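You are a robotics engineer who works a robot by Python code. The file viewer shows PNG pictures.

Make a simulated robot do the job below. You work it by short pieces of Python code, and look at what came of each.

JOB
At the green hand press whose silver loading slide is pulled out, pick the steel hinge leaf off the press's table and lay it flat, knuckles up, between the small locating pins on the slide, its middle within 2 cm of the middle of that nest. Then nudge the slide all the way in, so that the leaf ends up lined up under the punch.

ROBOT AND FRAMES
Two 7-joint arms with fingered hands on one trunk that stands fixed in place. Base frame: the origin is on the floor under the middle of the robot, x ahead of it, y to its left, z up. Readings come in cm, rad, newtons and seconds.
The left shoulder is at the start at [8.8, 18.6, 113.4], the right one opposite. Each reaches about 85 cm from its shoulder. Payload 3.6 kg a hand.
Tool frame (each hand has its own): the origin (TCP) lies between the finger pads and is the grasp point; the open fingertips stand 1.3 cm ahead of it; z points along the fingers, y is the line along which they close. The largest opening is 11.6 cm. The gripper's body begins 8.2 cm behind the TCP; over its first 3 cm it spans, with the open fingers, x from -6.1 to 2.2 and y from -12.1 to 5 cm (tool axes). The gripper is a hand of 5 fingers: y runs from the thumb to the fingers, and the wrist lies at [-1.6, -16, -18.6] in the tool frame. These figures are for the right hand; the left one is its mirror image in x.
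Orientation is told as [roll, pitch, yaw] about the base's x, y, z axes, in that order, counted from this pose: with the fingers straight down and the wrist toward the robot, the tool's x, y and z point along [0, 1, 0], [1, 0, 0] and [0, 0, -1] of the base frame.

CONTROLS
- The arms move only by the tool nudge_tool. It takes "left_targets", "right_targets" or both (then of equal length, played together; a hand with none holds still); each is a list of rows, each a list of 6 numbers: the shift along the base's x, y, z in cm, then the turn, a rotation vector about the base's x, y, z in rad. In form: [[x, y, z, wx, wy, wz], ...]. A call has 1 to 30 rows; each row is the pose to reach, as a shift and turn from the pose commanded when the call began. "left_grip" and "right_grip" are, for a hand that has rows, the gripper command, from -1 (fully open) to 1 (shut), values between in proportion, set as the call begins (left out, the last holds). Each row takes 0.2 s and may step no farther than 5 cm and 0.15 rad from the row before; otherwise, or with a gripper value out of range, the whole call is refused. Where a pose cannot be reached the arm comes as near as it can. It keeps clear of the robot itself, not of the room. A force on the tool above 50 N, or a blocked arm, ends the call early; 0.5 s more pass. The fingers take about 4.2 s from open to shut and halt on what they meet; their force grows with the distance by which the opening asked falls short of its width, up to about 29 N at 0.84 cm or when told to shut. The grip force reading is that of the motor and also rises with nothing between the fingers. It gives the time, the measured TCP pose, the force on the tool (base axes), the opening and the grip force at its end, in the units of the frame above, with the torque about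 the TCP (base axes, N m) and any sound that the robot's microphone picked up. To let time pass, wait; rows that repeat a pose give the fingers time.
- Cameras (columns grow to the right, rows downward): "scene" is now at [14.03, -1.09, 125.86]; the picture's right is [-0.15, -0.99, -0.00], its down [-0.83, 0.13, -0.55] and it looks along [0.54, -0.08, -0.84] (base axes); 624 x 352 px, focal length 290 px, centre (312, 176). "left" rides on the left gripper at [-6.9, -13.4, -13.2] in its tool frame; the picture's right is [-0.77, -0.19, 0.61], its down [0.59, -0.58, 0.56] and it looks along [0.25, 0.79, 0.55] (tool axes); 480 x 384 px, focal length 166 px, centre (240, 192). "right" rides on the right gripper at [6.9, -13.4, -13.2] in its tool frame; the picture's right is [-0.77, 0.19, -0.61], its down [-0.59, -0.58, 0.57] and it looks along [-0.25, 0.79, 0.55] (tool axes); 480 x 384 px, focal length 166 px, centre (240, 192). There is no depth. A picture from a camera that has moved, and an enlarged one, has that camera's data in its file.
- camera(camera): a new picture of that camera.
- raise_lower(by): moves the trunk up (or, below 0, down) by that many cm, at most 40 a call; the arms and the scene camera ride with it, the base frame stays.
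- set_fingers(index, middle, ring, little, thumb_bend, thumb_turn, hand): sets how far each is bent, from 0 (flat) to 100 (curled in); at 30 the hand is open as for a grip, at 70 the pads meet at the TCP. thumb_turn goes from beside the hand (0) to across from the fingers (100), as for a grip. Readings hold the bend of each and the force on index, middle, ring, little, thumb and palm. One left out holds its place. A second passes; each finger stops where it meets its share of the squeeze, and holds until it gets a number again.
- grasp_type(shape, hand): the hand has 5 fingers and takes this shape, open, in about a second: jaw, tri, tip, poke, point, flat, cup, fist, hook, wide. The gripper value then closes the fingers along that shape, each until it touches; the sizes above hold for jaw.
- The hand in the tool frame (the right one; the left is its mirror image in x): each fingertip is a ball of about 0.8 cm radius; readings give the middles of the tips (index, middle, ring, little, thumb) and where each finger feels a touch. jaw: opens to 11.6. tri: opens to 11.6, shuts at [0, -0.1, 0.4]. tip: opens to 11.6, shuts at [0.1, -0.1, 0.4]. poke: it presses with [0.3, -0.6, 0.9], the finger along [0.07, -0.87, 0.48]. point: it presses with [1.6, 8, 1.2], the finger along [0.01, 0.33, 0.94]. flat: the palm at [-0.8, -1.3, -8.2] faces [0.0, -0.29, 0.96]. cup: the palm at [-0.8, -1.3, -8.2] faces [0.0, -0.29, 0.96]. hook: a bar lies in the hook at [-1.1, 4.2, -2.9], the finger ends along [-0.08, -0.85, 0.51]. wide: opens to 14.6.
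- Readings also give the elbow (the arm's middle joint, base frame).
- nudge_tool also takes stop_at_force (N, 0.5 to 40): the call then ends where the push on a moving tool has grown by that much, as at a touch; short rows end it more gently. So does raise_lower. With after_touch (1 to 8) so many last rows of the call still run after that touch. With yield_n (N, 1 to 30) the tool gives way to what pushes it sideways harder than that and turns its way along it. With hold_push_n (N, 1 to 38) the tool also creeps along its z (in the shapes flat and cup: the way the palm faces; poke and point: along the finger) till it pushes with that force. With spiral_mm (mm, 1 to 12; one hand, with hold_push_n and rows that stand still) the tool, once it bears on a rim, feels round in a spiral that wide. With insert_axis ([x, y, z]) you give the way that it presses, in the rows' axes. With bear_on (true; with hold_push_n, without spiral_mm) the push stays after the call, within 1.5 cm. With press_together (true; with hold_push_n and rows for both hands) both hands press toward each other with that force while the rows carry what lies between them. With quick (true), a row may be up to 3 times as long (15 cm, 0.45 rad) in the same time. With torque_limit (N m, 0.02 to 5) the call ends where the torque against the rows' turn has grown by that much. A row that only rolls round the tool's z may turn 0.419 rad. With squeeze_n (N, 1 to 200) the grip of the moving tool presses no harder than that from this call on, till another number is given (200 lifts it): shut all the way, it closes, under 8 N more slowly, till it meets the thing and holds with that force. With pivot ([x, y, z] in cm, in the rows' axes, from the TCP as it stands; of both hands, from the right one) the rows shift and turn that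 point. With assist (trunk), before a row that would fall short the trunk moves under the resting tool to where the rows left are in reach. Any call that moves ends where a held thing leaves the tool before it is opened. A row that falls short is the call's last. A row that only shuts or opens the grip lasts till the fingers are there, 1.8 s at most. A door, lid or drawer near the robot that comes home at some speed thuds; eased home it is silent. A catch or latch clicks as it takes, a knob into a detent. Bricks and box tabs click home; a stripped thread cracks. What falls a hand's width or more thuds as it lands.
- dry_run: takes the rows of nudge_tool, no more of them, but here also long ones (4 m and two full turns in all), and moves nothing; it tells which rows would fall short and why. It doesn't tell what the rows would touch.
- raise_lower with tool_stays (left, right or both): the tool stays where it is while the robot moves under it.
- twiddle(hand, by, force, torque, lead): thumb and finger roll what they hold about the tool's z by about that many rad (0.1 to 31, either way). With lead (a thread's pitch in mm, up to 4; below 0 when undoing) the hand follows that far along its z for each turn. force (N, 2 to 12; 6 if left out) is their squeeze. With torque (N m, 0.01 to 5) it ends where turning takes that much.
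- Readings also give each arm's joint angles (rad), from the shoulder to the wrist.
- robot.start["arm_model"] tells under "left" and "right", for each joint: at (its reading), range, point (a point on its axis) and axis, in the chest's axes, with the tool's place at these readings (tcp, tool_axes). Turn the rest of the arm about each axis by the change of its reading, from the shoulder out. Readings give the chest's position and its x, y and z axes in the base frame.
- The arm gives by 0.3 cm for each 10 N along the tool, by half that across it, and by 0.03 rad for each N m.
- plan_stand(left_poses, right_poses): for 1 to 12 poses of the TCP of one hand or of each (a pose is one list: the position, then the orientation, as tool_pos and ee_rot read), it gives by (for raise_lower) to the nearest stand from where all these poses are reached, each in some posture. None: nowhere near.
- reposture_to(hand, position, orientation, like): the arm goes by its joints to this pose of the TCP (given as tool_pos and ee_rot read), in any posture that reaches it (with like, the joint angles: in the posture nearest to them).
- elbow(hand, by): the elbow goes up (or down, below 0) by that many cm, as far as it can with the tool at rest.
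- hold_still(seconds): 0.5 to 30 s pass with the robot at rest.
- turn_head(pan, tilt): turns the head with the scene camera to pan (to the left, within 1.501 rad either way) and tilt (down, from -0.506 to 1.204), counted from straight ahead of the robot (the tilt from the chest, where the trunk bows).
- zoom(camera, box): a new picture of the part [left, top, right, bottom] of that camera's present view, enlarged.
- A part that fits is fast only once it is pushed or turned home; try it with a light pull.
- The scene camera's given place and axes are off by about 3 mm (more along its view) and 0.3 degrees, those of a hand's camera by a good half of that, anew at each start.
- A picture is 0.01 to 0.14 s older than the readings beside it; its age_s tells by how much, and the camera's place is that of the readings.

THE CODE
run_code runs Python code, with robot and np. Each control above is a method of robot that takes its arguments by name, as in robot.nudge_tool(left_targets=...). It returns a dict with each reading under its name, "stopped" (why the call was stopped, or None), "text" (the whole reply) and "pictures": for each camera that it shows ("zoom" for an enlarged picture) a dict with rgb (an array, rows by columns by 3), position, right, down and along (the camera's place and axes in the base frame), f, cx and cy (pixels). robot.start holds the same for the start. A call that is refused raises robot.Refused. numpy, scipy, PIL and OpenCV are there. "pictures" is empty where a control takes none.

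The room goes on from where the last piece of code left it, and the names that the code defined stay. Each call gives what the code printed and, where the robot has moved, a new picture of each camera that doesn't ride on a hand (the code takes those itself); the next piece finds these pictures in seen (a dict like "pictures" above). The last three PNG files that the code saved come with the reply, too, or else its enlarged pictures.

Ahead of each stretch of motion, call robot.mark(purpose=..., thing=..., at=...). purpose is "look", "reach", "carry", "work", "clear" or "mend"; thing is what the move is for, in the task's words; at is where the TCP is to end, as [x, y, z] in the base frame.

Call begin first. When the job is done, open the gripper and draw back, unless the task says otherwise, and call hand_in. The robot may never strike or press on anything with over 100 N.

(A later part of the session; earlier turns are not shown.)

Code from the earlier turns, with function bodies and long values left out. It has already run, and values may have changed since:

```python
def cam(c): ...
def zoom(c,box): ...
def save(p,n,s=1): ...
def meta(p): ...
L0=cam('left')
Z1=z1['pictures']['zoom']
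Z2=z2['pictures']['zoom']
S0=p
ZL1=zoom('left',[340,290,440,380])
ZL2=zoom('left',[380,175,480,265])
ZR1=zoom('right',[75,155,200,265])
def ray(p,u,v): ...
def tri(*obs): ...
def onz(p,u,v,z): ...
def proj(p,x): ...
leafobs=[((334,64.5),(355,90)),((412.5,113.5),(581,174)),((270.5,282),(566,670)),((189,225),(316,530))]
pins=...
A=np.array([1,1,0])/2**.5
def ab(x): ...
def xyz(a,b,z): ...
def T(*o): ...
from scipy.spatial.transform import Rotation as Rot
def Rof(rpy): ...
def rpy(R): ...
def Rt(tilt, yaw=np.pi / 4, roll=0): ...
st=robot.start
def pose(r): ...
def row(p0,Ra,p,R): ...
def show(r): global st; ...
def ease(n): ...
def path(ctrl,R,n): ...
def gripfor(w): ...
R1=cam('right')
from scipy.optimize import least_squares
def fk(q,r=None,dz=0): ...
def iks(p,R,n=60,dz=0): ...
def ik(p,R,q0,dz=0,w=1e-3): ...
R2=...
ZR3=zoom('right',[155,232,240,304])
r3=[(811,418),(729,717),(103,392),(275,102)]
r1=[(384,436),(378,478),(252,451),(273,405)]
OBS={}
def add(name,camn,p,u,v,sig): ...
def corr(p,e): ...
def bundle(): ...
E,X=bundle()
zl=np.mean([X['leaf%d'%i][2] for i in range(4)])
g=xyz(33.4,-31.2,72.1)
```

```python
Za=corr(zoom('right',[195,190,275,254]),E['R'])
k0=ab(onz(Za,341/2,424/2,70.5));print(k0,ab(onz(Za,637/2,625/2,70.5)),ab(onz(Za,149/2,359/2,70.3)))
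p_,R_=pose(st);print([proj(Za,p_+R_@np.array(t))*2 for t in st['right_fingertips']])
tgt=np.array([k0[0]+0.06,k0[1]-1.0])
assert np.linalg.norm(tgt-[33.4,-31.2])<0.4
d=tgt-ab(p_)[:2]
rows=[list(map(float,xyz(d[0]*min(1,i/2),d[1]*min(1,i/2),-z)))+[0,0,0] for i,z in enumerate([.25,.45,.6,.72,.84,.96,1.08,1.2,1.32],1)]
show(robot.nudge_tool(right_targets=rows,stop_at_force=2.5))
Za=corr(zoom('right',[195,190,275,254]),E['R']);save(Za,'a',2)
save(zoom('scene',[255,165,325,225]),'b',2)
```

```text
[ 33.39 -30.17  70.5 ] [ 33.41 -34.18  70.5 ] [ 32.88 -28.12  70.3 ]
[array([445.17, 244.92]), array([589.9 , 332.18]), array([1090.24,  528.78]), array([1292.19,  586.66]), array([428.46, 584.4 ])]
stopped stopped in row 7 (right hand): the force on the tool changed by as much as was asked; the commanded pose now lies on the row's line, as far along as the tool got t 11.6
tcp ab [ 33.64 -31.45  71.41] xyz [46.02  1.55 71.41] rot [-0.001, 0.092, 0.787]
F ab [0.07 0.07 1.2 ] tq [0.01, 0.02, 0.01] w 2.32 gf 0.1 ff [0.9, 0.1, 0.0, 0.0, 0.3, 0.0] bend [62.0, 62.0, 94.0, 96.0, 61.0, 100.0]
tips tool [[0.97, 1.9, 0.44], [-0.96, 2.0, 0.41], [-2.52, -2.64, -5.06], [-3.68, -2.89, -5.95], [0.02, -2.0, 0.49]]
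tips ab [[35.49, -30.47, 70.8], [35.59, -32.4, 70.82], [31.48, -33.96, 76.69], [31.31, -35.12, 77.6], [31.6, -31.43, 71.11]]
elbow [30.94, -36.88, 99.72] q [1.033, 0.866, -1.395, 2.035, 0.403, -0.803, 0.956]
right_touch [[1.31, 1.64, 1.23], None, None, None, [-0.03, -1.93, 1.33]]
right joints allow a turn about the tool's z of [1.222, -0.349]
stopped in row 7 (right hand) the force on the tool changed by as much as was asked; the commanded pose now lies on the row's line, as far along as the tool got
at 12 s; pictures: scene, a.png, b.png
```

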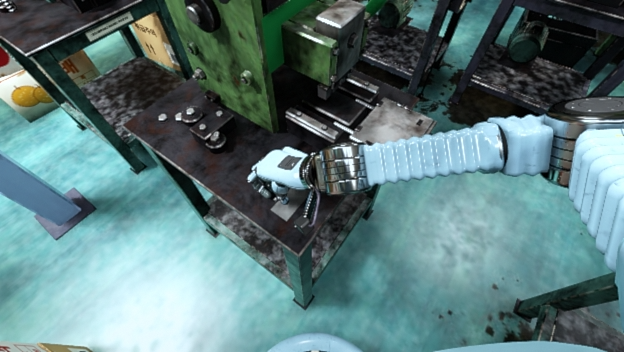

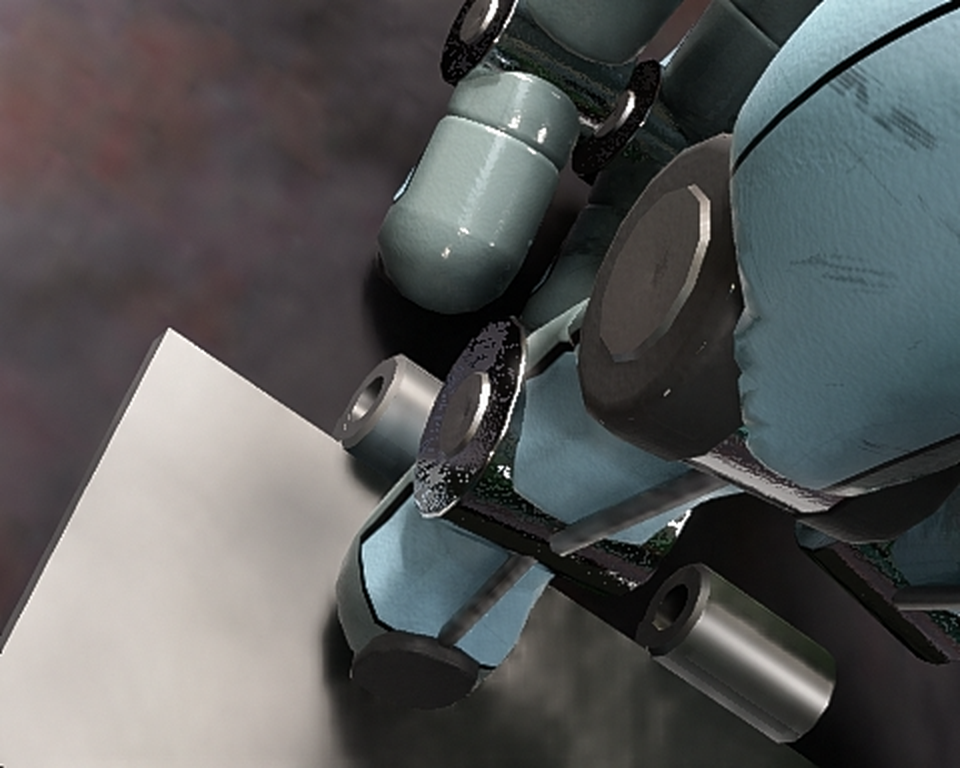

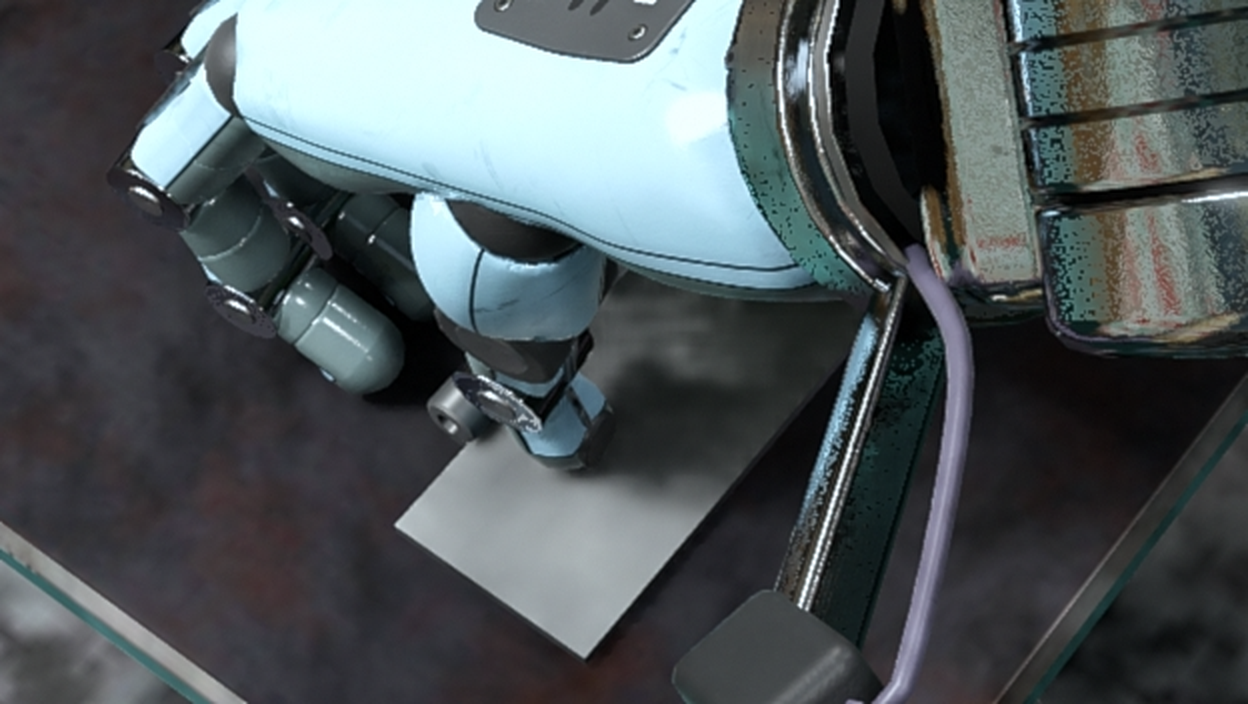

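```python
k0=ab(onz(Za,368/2,397/2,70.5));p_,R_=pose(st);d=np.array([k0[0]+0.06,k0[1]-1.0])-ab(p_)[:2];print(k0,d)
d=d*0.7
rows=[list(map(float,xyz(d[0],d[1],0)))+[0,0,0]]*7
show(robot.nudge_tool(right_targets=rows,right_grip=1,squeeze_n=22))
Za=corr(zoom('right',[185,190,285,270]),E['R']);save(Za,'a',2)
save(zoom('scene',[255,165,325,225]),'b',2)
```

```text
[ 33.43 -30.28  70.5 ] [-0.15  0.16]
stopped None t 13.5
tcp ab [ 33.4  -31.18  71.52] xyz [45.67  1.57 71.52] rot [0.0, 0.093, 0.792]
F ab [-0.49 -0.21  0.3 ] tq [0.05, 0.0, -0.01] w 0.29 gf 22.0 ff [10.9, 10.5, 0.0, 0.0, 21.2, 0.0] bend [69.0, 68.0, 100.0, 100.0, 69.0, 100.0]
tips tool [[0.93, 0.87, 0.48], [-0.95, 1.04, 0.5], [-2.62, -2.79, -6.23], [-3.77, -2.67, -6.89], [-0.19, -1.0, 0.33]]
tips ab [[34.22, -30.25, 70.96], [34.4, -32.13, 70.93], [31.22, -33.82, 77.98], [31.41, -34.97, 78.63], [32.38, -31.38, 71.28]]
elbow [30.86, -36.99, 99.83] q [1.03, 0.867, -1.393, 2.044, 0.398, -0.81, 0.96]
left_mean force [0.2, 0.09, 0.03]
right_mean force [-0.16, 0.07, 0.64]
right_touch [[0.89, 0.58, 0.51], [-0.76, 0.55, 0.84], None, None, [0.04, -0.48, 0.51]]
right joints allow a turn about the tool's z of [1.222, -0.349]
at 13 s; pictures: scene, a.png, b.png
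```

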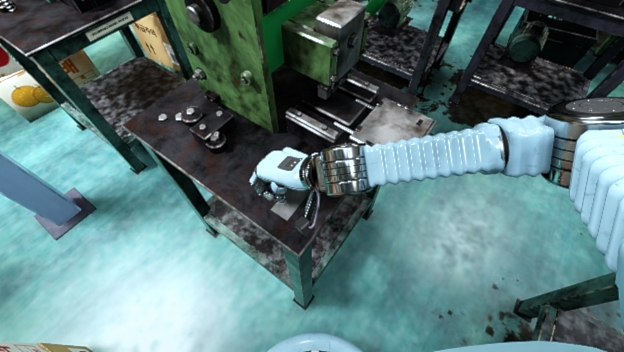

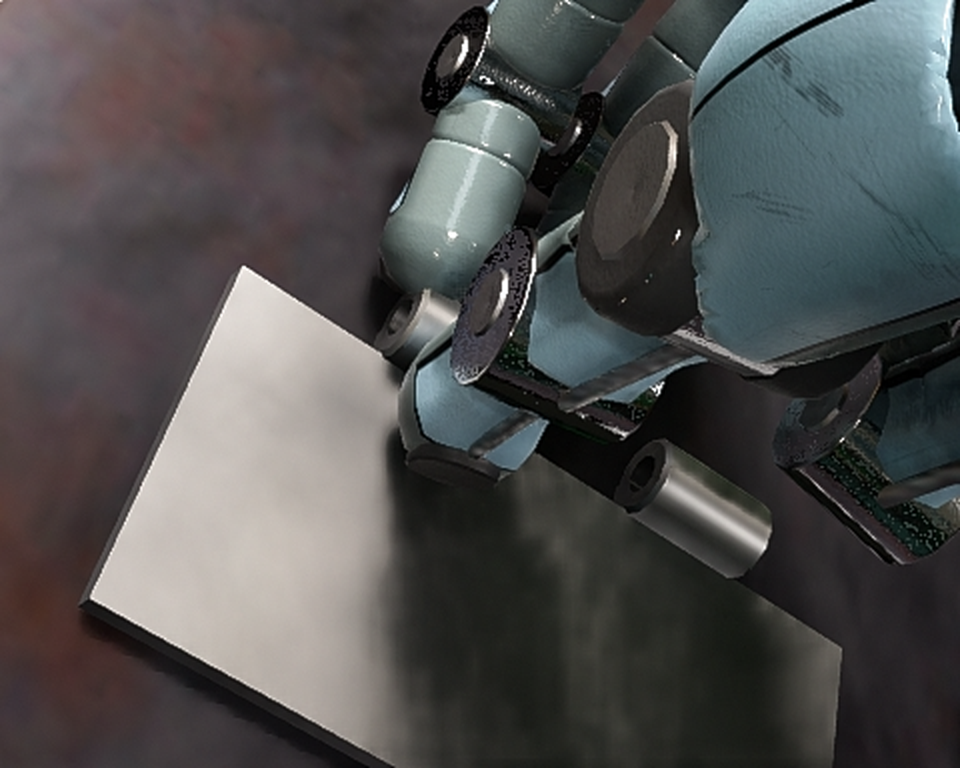

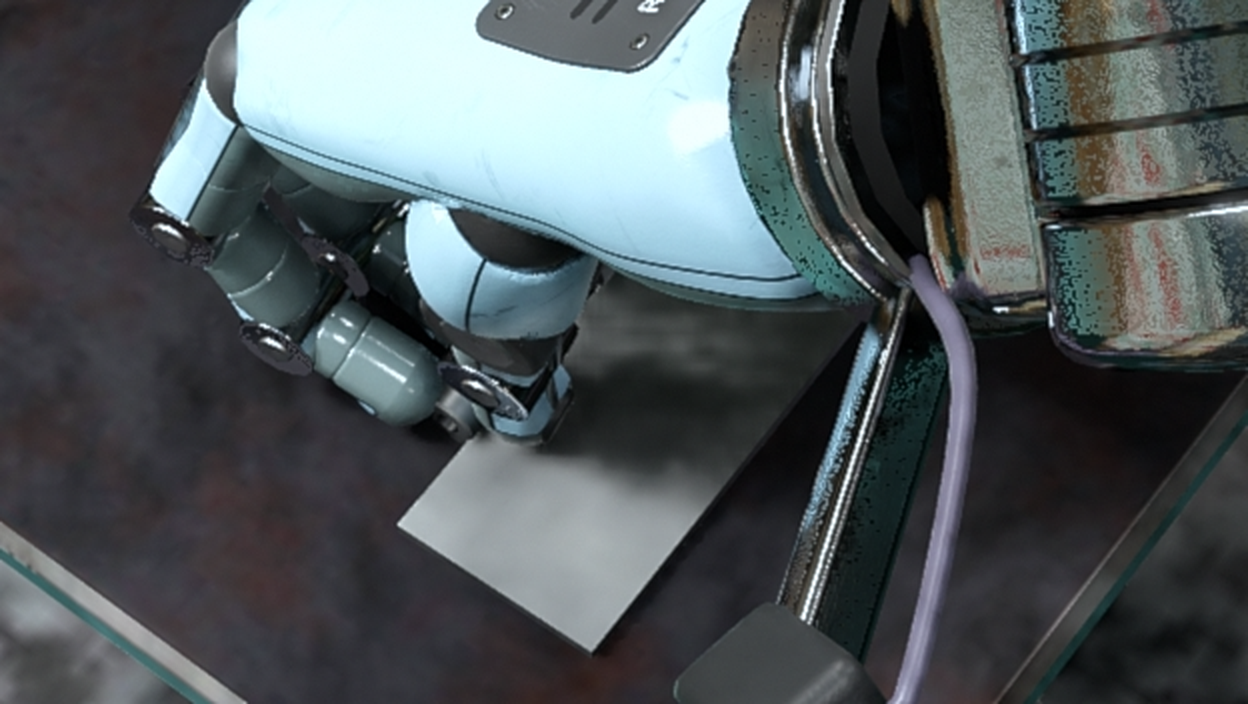

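```python
robot.mark(purpose='carry',thing='steel hinge leaf',at=xyz(24.55,-56.05,78.4).tolist())
rows=[[0,0,float(3.0*s),0,0,0] for s in ease(5)]
show(robot.nudge_tool(right_targets=rows))
Zb=corr(zoom('right',[185,190,285,270]),E['R']);save(Zb,'a',2)
Zc=corr(zoom('scene',[255,160,325,225]),E['S']);save(Zc,'b',2)
```

```text
stopped None t 15.0
tcp ab [ 33.42 -31.28  74.52] xyz [45.75  1.52 74.52] rot [0.001, 0.093, 0.789]
F ab [-0.49  0.07 -2.  ] tq [0.05, -0.01, 0.0] w 0.29 gf 21.5 ff [10.0, 10.4, 0.1, 0.1, 19.5, 0.1] bend [69.0, 68.0, 100.0, 100.0, 69.0, 100.0]
tips tool [[0.93, 0.87, 0.48], [-0.95, 1.04, 0.5], [-2.62, -2.63, -6.5], [-3.84, -2.7, -7.17], [-0.14, -1.08, 0.3]]
tips ab [[34.24, -30.34, 73.96], [34.42, -32.22, 73.92], [31.42, -33.91, 81.23], [31.42, -35.13, 81.91], [32.32, -31.42, 74.32]]
elbow [31.46, -37.26, 101.33] q [1.077, 0.904, -1.368, 2.112, 0.466, -0.855, 0.956]
right_touch [[0.93, 0.36, 0.55], [-0.82, 0.56, 0.9], None, None, [0.05, -0.51, 0.68]]
right joints allow a turn about the tool's z of [1.047, -0.349]
at 15 s; pictures: scene, a.png, b.png
```

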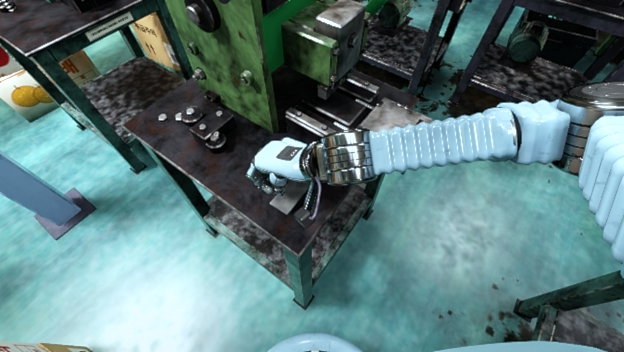

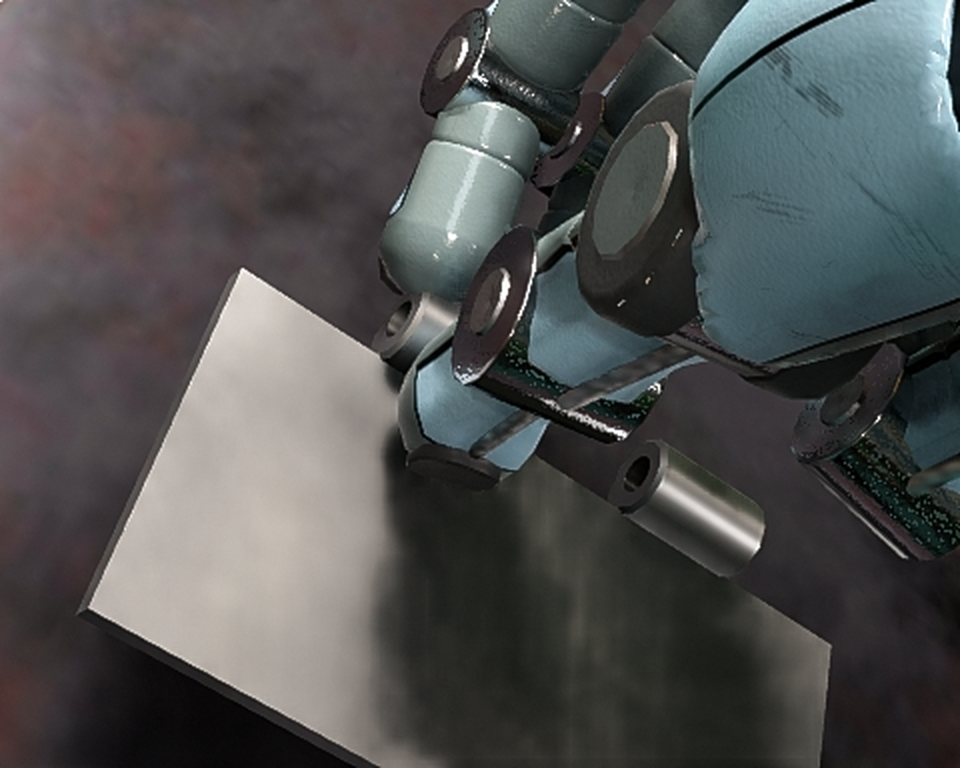

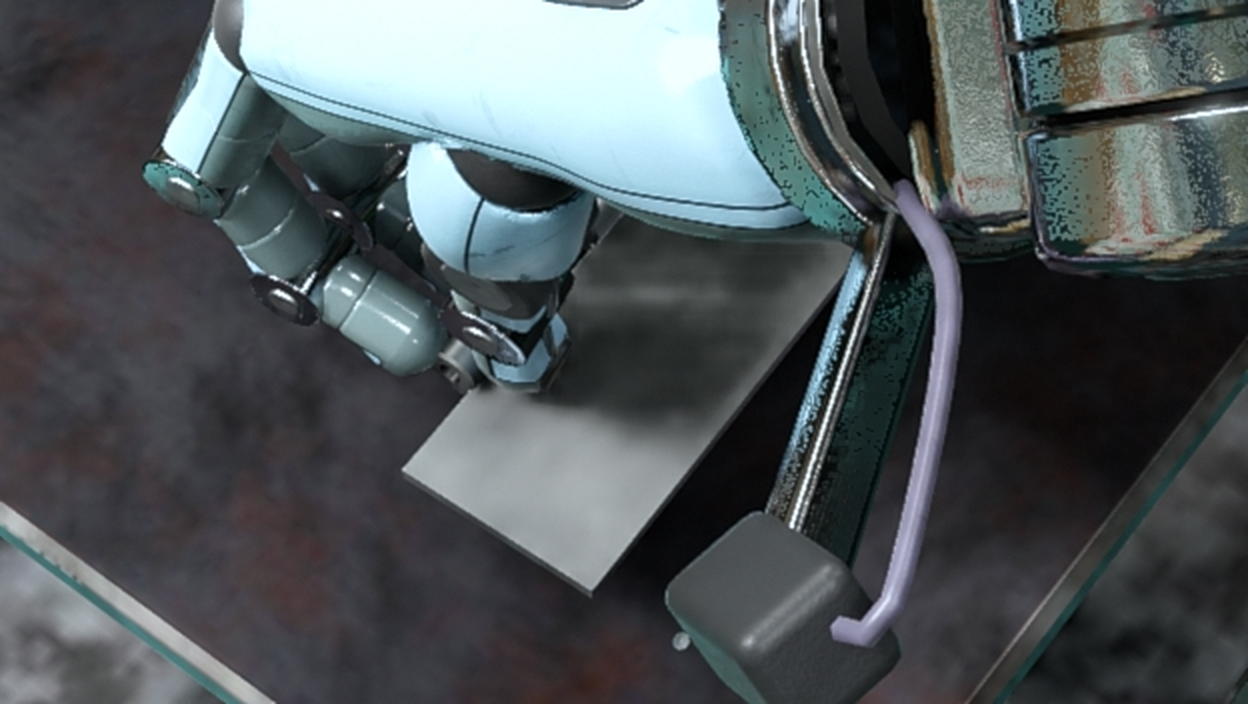

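```python
g=xyz(24.62,-56.09,80.2)
rows=path([xyz(30,-32,83),xyz(22.5,-41,83),xyz(24.62,-56.09,84),g],Rt(0.093),16)
p_,_=pose(st);ok=True
for r_ in rows:
    t_=ab(p_+r_[:3]);print(t_)
    if (t_[1]<-39 and t_[2]<80.1) or (t_[1]<-43 and t_[0]>27): ok=False
dr=robot.dry_run(right_targets=rows)['text'];print(dr,ok)
if ok and 'every row' in dr:
    show(robot.nudge_tool(right_targets=rows))
    Zb=corr(zoom('right',[160,170,310,290]),E['R']);save(Zb,'a',2)
    Zc=corr(zoom('scene',[335,85,455,180]),E['S']);save(Zc,'b',2)
    Zd=corr(zoom('left',[380,175,480,265]),E['L']);save(Zd,'c',2)
```

```text
[ 33.27 -31.31  74.89]
[ 32.8  -31.49  75.89]
[ 31.99 -31.96  77.25]
[ 30.88 -32.9   78.71]
[ 29.54 -34.45  80.08]
[ 28.12 -36.7   81.21]
[ 26.8  -39.56  82.03]
[ 25.72 -42.86  82.55]
[ 24.98 -46.29  82.76]
[ 24.58 -49.52  82.71]
[ 24.45 -52.22  82.42]
[ 24.47 -54.19  81.95]
[ 24.55 -55.38  81.37]
[ 24.6  -55.93  80.8 ]
[ 24.62 -56.08  80.37]
[ 24.62 -56.09  80.2 ]
every row is in reach
right fingertips at the last pose, as now bent (base frame): [[56.9, -21.0, 79.7], [58.4, -22.2, 79.6], [57.4, -25.5, 86.9], [58.2, -26.3, 87.6], [56.2, -23.1, 80.0]] True
stopped None t 18.6
tcp ab [ 24.6  -55.97  80.19] xyz [ 56.97 -22.18  80.19] rot [-0.001, 0.096, 0.782]
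F ab [-0.07  0.49 -2.  ] tq [0.05, 0.01, -0.01] w 0.5 gf 21.9 ff [10.6, 10.3, 0.0, 0.0, 19.8, 0.0] bend [69.0, 68.0, 100.0, 100.0, 68.0, 100.0]
tips tool [[0.93, 0.87, 0.48], [-0.99, 0.93, 0.39], [-2.69, -2.49, -6.51], [-3.84, -2.7, -7.17], [-0.07, -1.13, 0.24]]
tips ab [[25.42, -55.04, 79.63], [25.49, -56.96, 79.71], [22.74, -58.64, 86.91], [22.59, -59.79, 87.59], [23.45, -56.03, 80.06]]
elbow [24.89, -45.32, 112.94] q [1.253, 1.389, -1.473, 1.712, 1.878, -0.398, -0.426]
right_touch [[0.92, 0.41, 0.46], [-0.85, 0.46, 0.85], None, None, [0.01, -0.6, 0.59]]
right joints allow a turn about the tool's z of [0.0, 0.0]
at 19 s; pictures: scene, a.png, b.png, c.png
```

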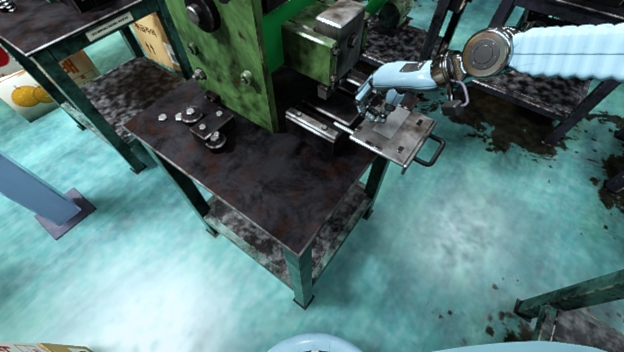

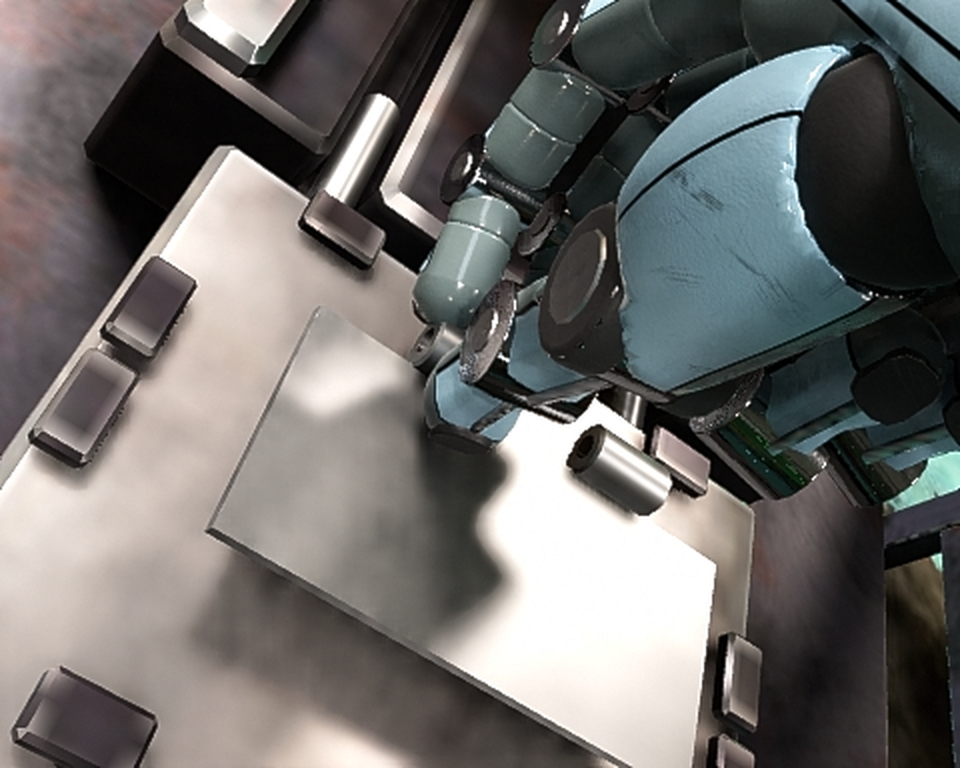

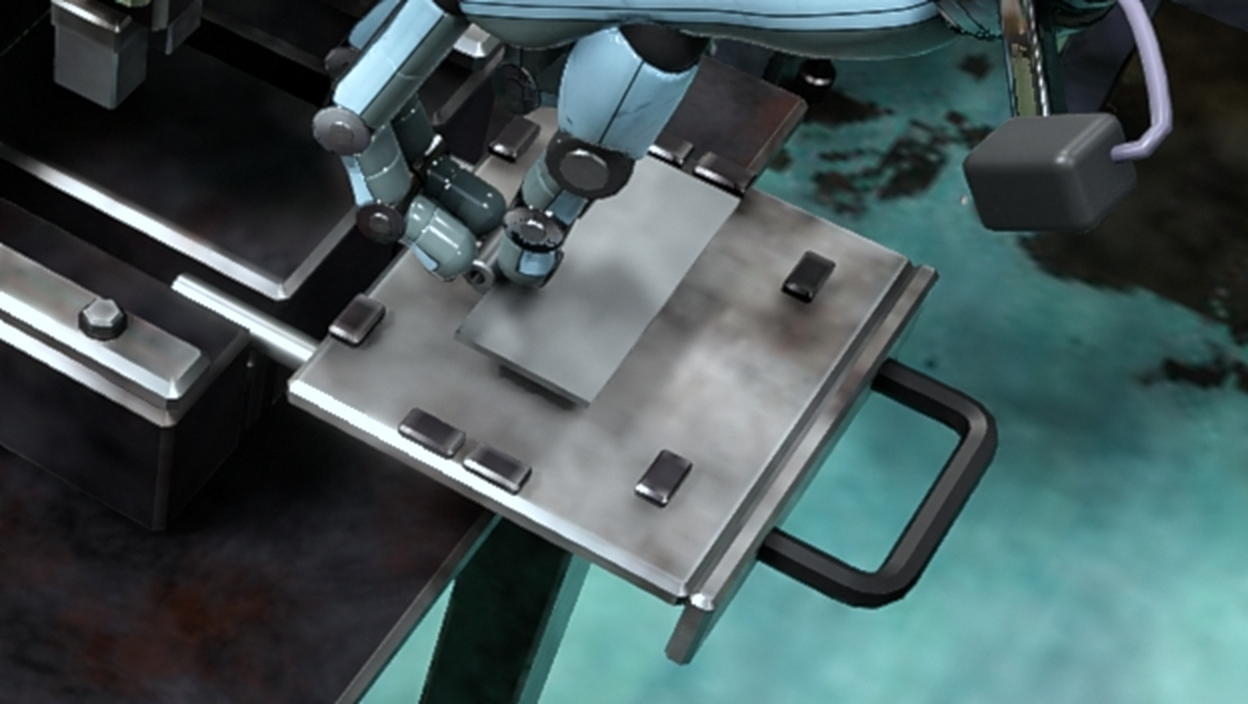

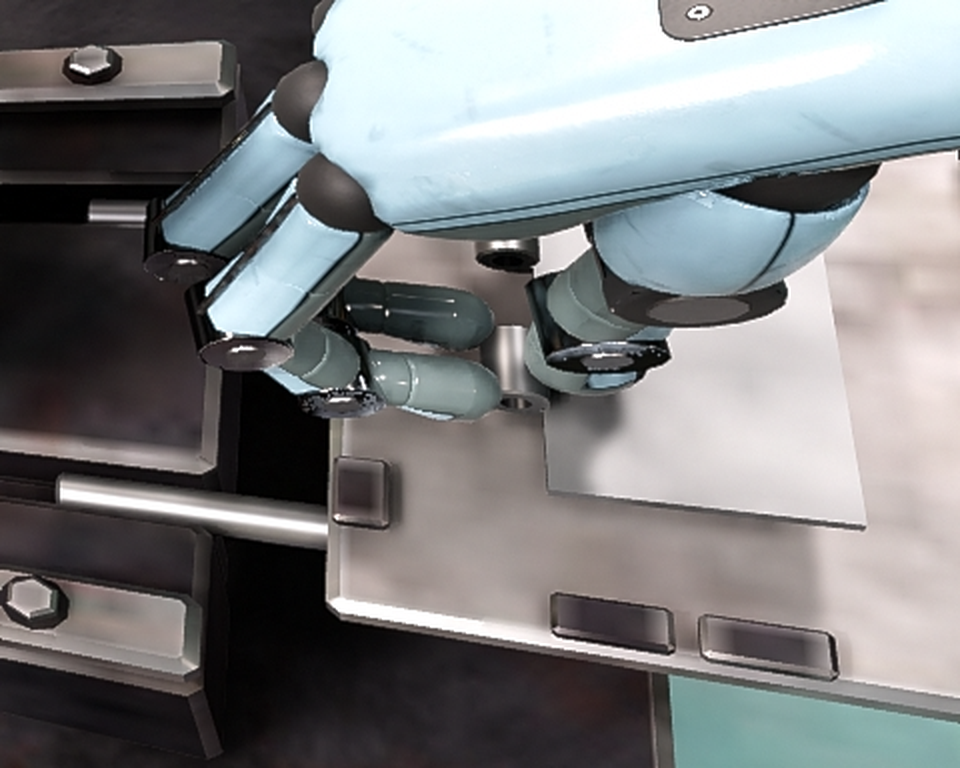

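```python
def h(p,u,v): return (p,u/2,v/2)
print(T(h(Zb,322,307),h(Zc,456,332),h(Zd,549,490)))
print(T(h(Zb,212,526),h(Zc,588,402),h(Zd,866,526)))
print('pin1',T(h(Zb,342,226),h(Zc,356,317),h(Zd,361,490)),ab(onz(*h(Zb,342,226),77.29)))
print('pin2',ab(onz(*h(Zb,150,303),77.29)),'pin3',ab(onz(*h(Zb,85,403),77.29)),'pin4',ab(onz(*h(Zb,742,680),77.29)))
mod=np.array([[2.2,-5,0],[-2.2,-5,0],[-2.2,5,0],[2.2,5,0]])
def fitleaf(obs,x0):
    def cs(x): return [xyz(*(x[:3]+Rot.from_rotvec(x[3:]).apply(m))) for m in mod]
    s=least_squares(lambda x:np.concatenate([proj(o[0],cs(x)[i])-o[1:] for i,o in obs]),np.r_[x0,0,0,0])
    return s.x,[ab(c) for c in cs(s.x)],s.fun
print(fitleaf([(3,h(Zb,322,307)),(3,h(Zc,456,332)),(3,h(Zd,549,490)),(2,h(Zb,212,526)),(2,h(Zc,588,402)),(2,h(Zd,866,526)),(0,h(Zb,716,564)),(1,h(Zc,740,198))],[22,-58,79]))
print(robot.dry_run(right_targets=[[0,0,-2.2,0,0,0]])['text'])
```

```text
(array([ 24.1 , -53.06,  78.79]), array([0.02, 0.06, 0.05]))
(array([ 19.73, -53.09,  78.65]), array([0.03, 0.01, 0.03]))
pin1 (array([ 27.23, -53.09,  77.34]), array([0.09, 0.04, 0.06])) [ 27.2  -53.02  77.29]
pin2 [ 23.19 -50.56  77.29] pin3 [ 21.   -50.57  77.29] pin4 [ 23.24 -65.37  77.29]
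(array([ 21.99, -58.07,  78.7 ,   0.  ,  -0.03,   0.01]), [array([ 24.26, -63.04,  78.76]), array([ 19.86, -63.1 ,  78.63]), array([ 19.73, -53.1 ,  78.63]), array([ 24.13, -53.04,  78.77])], array([ 0.14, -0.32, -1.82,  0.07,  0.59,  0.57,  0.99,  0.27, -0.41,
        0.07,  0.53,  0.49,  0.67,  0.99, -1.2 , -0.  ]))
every row is in reach
right fingertips at the last pose, as now bent (base frame): [[56.9, -21.0, 77.5], [58.3, -22.3, 77.5], [57.5, -25.4, 84.7], [58.2, -26.3, 85.4], [56.2, -23.1, 77.8]]
at 19 s; pictures: scene
```

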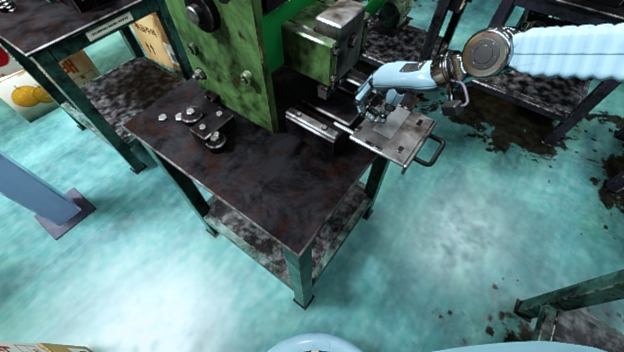

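```python
rows=[list(map(float,xyz(-0.1*min(1,i/3),0,-z)))+[0,0,0] for i,z in enumerate([.35,.8,1.15,1.38,1.53,1.66,1.78,1.9,2.02,2.14],1)]
show(robot.nudge_tool(right_targets=rows,stop_at_force=3))
Zb=corr(zoom('right',[160,170,310,290]),E['R']);save(Zb,'a',2)
Zc=corr(zoom('scene',[335,85,455,180]),E['S']);save(Zc,'b',2)
```

```text
stopped stopped in row 9 (right hand): the force on the tool changed by as much as was asked; the commanded pose now lies on the row's line, as far along as the tool got t 20.9
tcp ab [ 24.43 -56.01  78.53] xyz [ 56.88 -22.33  78.53] rot [-0.002, 0.1, 0.781]
F ab [-0.78  0.49 -0.4 ] tq [0.02, 0.03, 0.02] w 0.5 gf 22.2 ff [10.9, 10.5, 0.1, 0.0, 21.5, 0.1] bend [69.0, 69.0, 100.0, 100.0, 68.0, 100.0]
tips tool [[0.93, 0.87, 0.48], [-0.99, 0.93, 0.39], [-2.69, -2.49, -6.51], [-3.84, -2.7, -7.17], [-0.07, -1.13, 0.24]]
tips ab [[25.25, -55.08, 77.96], [25.31, -57.0, 78.05], [22.59, -58.68, 85.26], [22.44, -59.83, 85.94], [23.28, -56.08, 78.4]]
elbow [25.51, -45.55, 112.18] q [1.216, 1.367, -1.466, 1.688, 1.88, -0.38, -0.452]
right_touch [[0.84, 0.39, 0.45], [-0.97, 0.43, 0.82], None, None, [-0.03, -0.56, 0.51]]
right joints allow a turn about the tool's z of [0.0, 0.0]
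stopped in row 9 (right hand) the force on the tool changed by as much as was asked; the commanded pose now lies on the row's line, as far along as the tool got
at 21 s; pictures: scene, a.png, b.png
```

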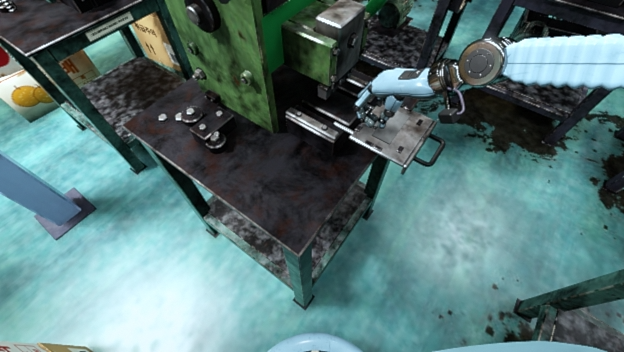

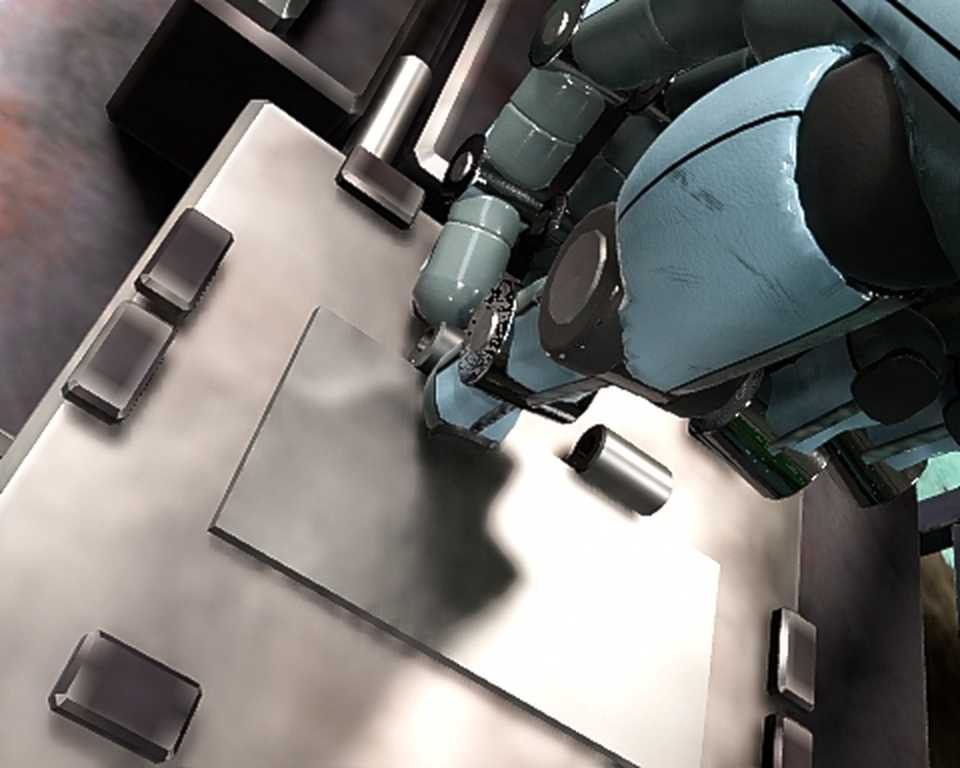

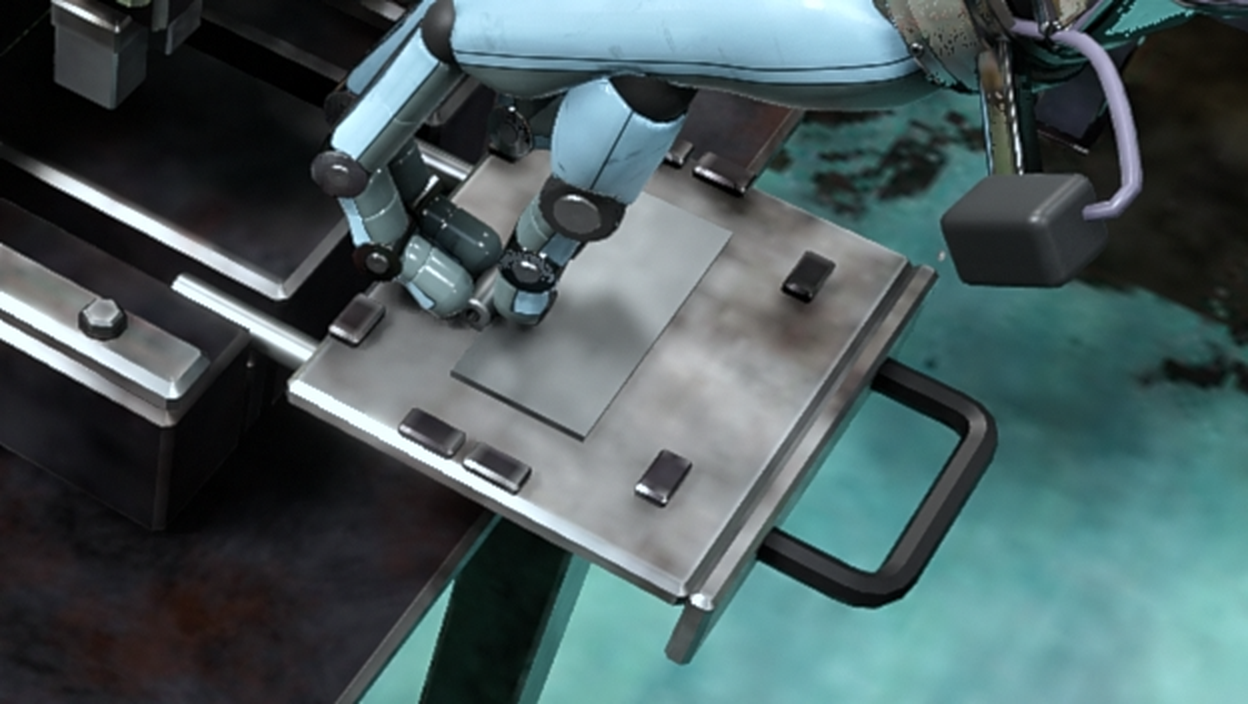

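```python
p_,_=pose(st)
robot.mark(purpose='clear',thing='steel hinge leaf',at=(p_+[0,0,3]).tolist())
rows=[[0,0,z,0,0,0] for z in (0,0,0,0.15,0.7,1.7,2.6,3.0)]
show(robot.nudge_tool(right_targets=rows,right_grip=gripfor(4.0)))
Zb=corr(zoom('right',[150,170,320,330]),E['R']);save(Zb,'a',2)
Zc=corr(zoom('scene',[335,85,455,180]),E['S']);save(Zc,'b',2)
Z2c=corr(Z2,E['S']);ZR1c=corr(ZR1,E['R'])
print('handle L corner',T((Z2c,437,293),(ZR1c,425/2,685/2)))
print('handle R corner',T((Z2c,491,213),(ZR1c,719/2,622/2)))
print('other table foot',onz(S0,520,308,0))
```

```text
stopped None t 24.0
tcp ab [ 24.37 -56.14  81.48] xyz [ 56.93 -22.47  81.48] rot [-0.003, 0.098, 0.781]
F ab [0.28 0.28 0.3 ] tq [-0.01, -0.01, -0.01] w 4.0 gf 0.1 ff [0.0, 0.0, 0.0, 0.1, 0.1, 0.0] bend [56.0, 57.0, 95.0, 96.0, 56.0, 100.0]
tips tool [[0.89, 2.81, 0.51], [-0.95, 2.72, 0.45], [-2.49, -2.68, -5.07], [-3.66, -2.91, -5.94], [0.03, -2.83, 0.37]]
tips ab [[27.12, -55.27, 80.69], [27.03, -57.11, 80.77], [22.19, -58.61, 86.8], [22.04, -59.78, 87.69], [21.51, -56.1, 81.39]]
elbow [24.59, -45.7, 113.71] q [1.258, 1.412, -1.449, 1.731, 1.869, -0.428, -0.407]
right joints allow a turn about the tool's z of [0.0, 0.0]
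handle L corner (array([ 10.51, -54.35,  75.74]), array([0.05, 0.05]))
handle R corner (array([ 10.39, -61.93,  75.65]), array([0.01, 0.01]))
other table foot [ 20.47 -85.98   0.  ]
at 24 s; pictures: scene, a.png, b.png
```

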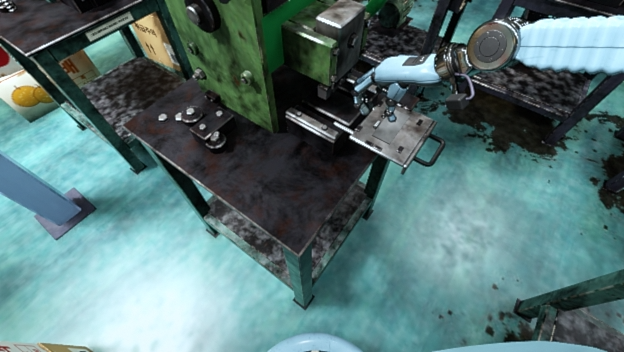

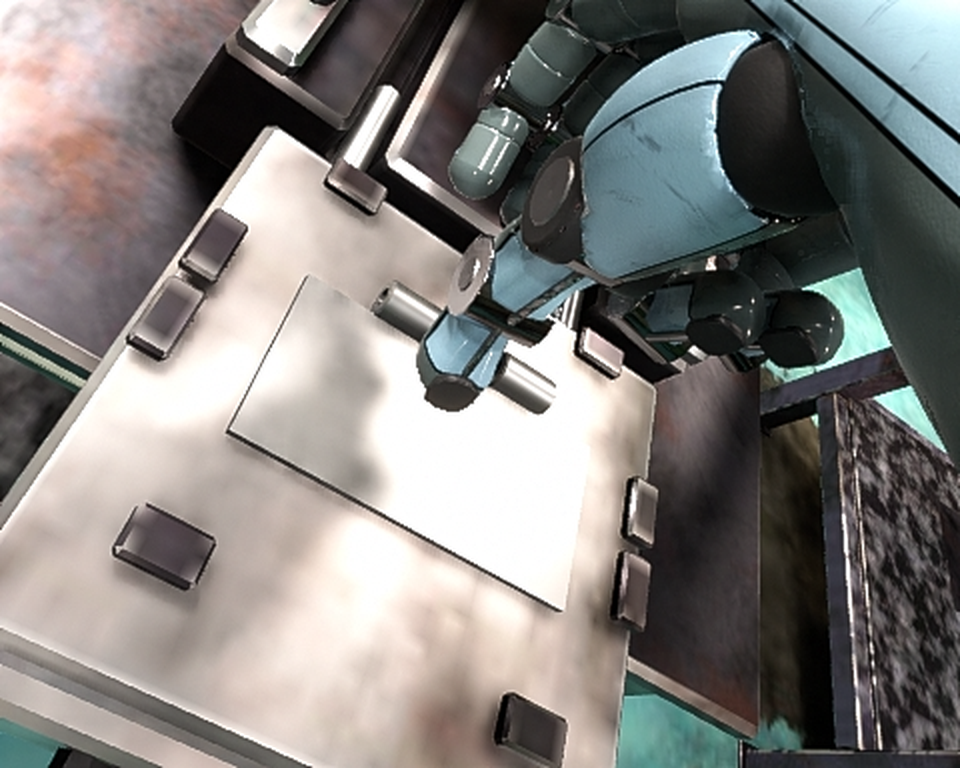

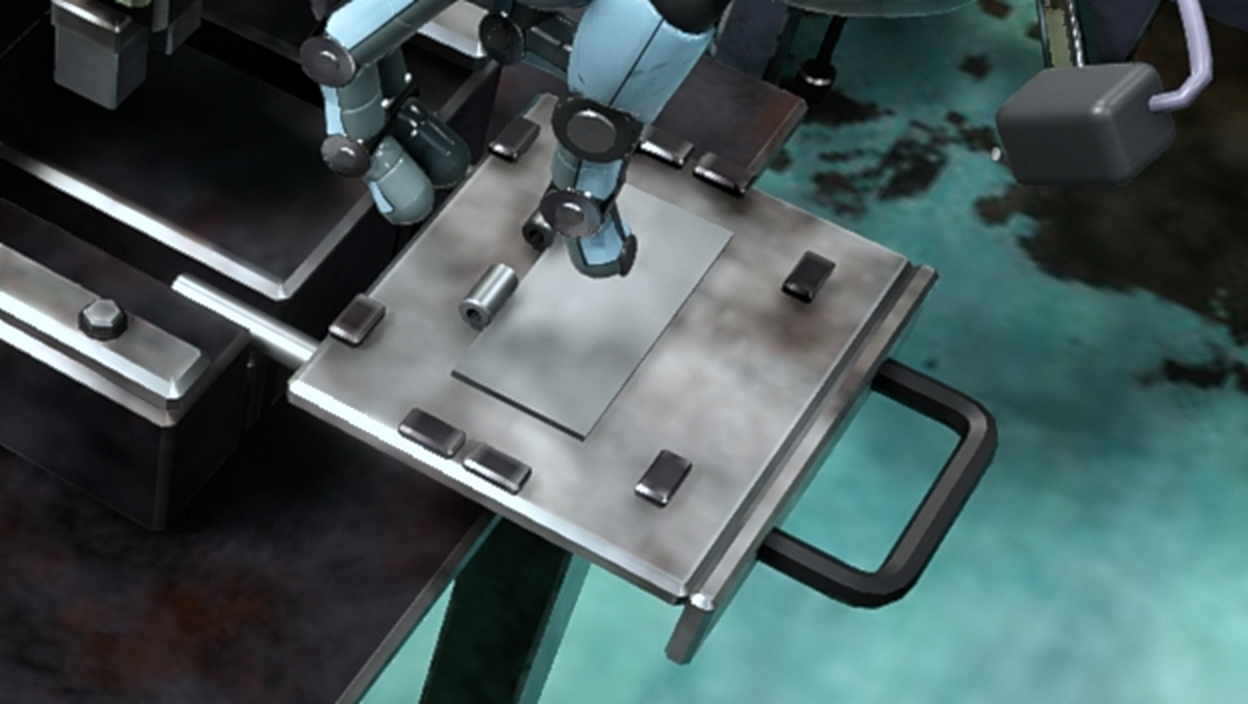

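```python
print(fitleaf([(3,h(Zb,307,276)),(3,h(Zc,453,371)),(2,h(Zb,230,430)),(2,h(Zc,583,435)),(1,h(Zb,563,609)),(1,h(Zc,731,235))],[22,-58,77])[0])
def az(o1,o2):
    (p1,d1),(p2,d2)=[[ab(v)[[0,2]] for v in ray(*o)] for o in (o1,o2)]
    t=np.linalg.solve(np.c_[d1,-d2],p2-p1);return p1+d1*t[0]
print('bar',az(h(Zc,938,510),h(ZR1c,580,664)), [ab(onz(*h(Zc,938,510),z)) for z in (75,75.4,75.8)])
F1=corr(dict(S0,f=818.,cx=-330.,cy=495.6),E['S'])
for nm,uv,xx in (('tip',(533,312),.9),('dip',(552,240),1.8),('pip',(627,150),1.9)):
    o,d=ray(*h(F1,*uv));x=o+d*((-39.27+xx)-o[1])/d[1];print(nm,x[0]-45.75,96.94-x[2])
g=xyz(1.0,-58.05,74.3)
rows=path([xyz(16,-57,85),xyz(1,-58.05,85),xyz(-0.5,-58.05,82),g],Rt(-0.3),17)
p_,R_=pose(st)
for r_ in rows:
    Rr=Rot.from_rotvec(r_[3:]).as_matrix()@R_;pp=p_+r_[:3];print(ab(pp+Rr@[0,6.64,.5]),ab(pp+Rr@[0,-6.7,.45]))
ext=[list(np.array(rows[-1])+np.r_[A*s,0,0,0]) for s in (4,8,12,16,19)]
print(robot.dry_run(right_targets=rows+ext)['text'])
```

```text
[ 21.79 -58.22  77.04   0.     0.02   0.02]
bar [10.16 75.48] [array([ 10.17, -58.76,  75.  ]), array([ 10.17, -58.38,  75.4 ]), array([ 10.16, -58.01,  75.8 ])]
tip 2.111638912259366 -2.3811259155133087
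dip 2.0903489402268036 -4.529886038301072
pip 1.605492613687403 -7.143629638088981
[ 30.59 -56.21  80.5 ] [ 17.32 -56.15  81.8 ]
[ 29.61 -56.31  80.94] [ 16.32 -56.25  82.09]
[ 27.97 -56.46  81.57] [ 14.67 -56.41  82.49]
[ 25.72 -56.66  82.26] [ 12.4  -56.61  82.88]
[ 22.96 -56.89  82.91] [  9.62 -56.85  83.16]
[ 19.87 -57.14  83.42] [  6.54 -57.1   83.26]
[ 16.73 -57.38  83.69] [  3.41 -57.34  83.09]
[ 13.8  -57.59  83.67] [  0.5  -57.56  82.6 ]
[ 11.32 -57.76  83.32] [ -1.94 -57.74  81.79]
[  9.42 -57.89  82.64] [ -3.77 -57.87  80.66]
[  8.15 -57.98  81.68] [ -4.97 -57.96  79.26]
[  7.45 -58.02  80.5 ] [ -5.59 -58.01  77.67]
[  7.18 -58.04  79.2 ] [ -5.78 -58.04  76.02]
[  7.19 -58.05  77.92] [ -5.69 -58.05  74.45]
[  7.31 -58.05  76.82] [ -5.5  -58.05  73.12]
[  7.44 -58.05  76.06] [ -5.34 -58.05  72.22]
[  7.49 -58.05  75.78] [ -5.27 -58.05  71.89]
every row is in reach
right fingertips at the last pose, as now bent (base frame): [[56.5, -24.1, 74.7], [57.8, -25.6, 74.8], [54.0, -31.4, 78.4], [54.6, -32.6, 79.2], [53.3, -28.7, 73.1]]
at 24 s; pictures: scene
```

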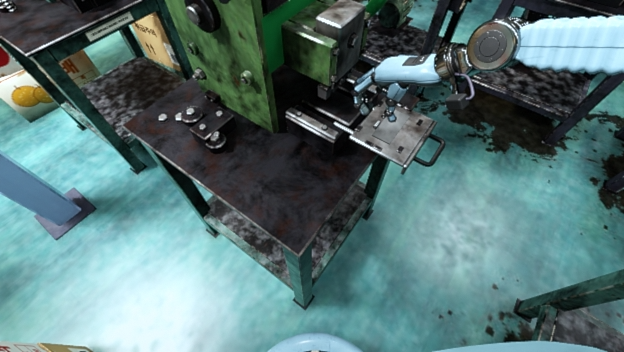

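```python
F1=corr(dict(S0,f=818.,cx=-254.6,cy=495.6),E['S'])
for nm,uv,xx in (('tip',(533,312),.9),('dip',(552,240),1.8),('pip',(627,150),1.9)):
    o,d=ray(*h(F1,*uv));x=o+d*((-39.27+xx)-o[1])/d[1];print(nm,x[0]-45.75,96.94-x[2])
g=xyz(1.0,-58.05,73.7)
rows=path([xyz(16,-57,84),xyz(1,-58.05,84),xyz(-0.5,-58.05,81),g],Rt(-0.3),17)
dr=robot.dry_run(right_targets=rows)['text'];print(dr)
if 'every row' in dr:
    robot.mark(purpose='reach',thing='loading slide',at=g.tolist())
    show(robot.nudge_tool(right_targets=rows,right_grip=-1))
    Zb=corr(zoom('right',[170,120,320,240]),E['R']);save(Zb,'a',2)
    Zc=corr(zoom('scene',[380,110,500,190]),E['S']);save(Zc,'b',2)
```

```text
tip 6.79329278243118 0.7617945215304047
dip 6.6507651904450995 -1.7059228640849113
pip 5.825016928558711 -4.782264223080119
every row is in reach
right fingertips at the last pose, as now bent (base frame): [[43.1, -37.6, 74.1], [44.3, -39.0, 74.2], [40.6, -44.9, 77.8], [41.1, -46.0, 78.6], [39.8, -42.1, 72.5]]
stopped None t 28.0
tcp ab [  1.06 -57.94  73.77] xyz [ 41.72 -40.22  73.77] rot [-0.002, -0.296, 0.793]
F ab [ 0.21 -0.07  0.4 ] tq [0.03, -0.02, 0.0] w 11.53 gf 0.2 ff [0.1, 0.0, 0.0, 0.1, 0.0, 0.0] bend [30.0, 30.0, 95.0, 96.0, 30.0, 98.0]
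tips tool [[0.86, 6.56, 0.41], [-0.9, 6.58, 0.36], [-2.49, -2.68, -5.07], [-3.66, -2.91, -5.94], [-0.09, -6.69, 0.37]]
tips ab [[7.45, -57.03, 75.29], [7.47, -58.79, 75.35], [-2.96, -60.45, 77.84], [-3.43, -61.62, 78.61], [-5.23, -58.08, 71.46]]
elbow [2.79, -47.11, 97.88] q [-0.182, 1.098, 0.052, 1.407, 2.436, -0.948, -1.696]
right joints allow a turn about the tool's z of [1.222, -2.094]
at 28 s; pictures: scene, a.png, b.png
```

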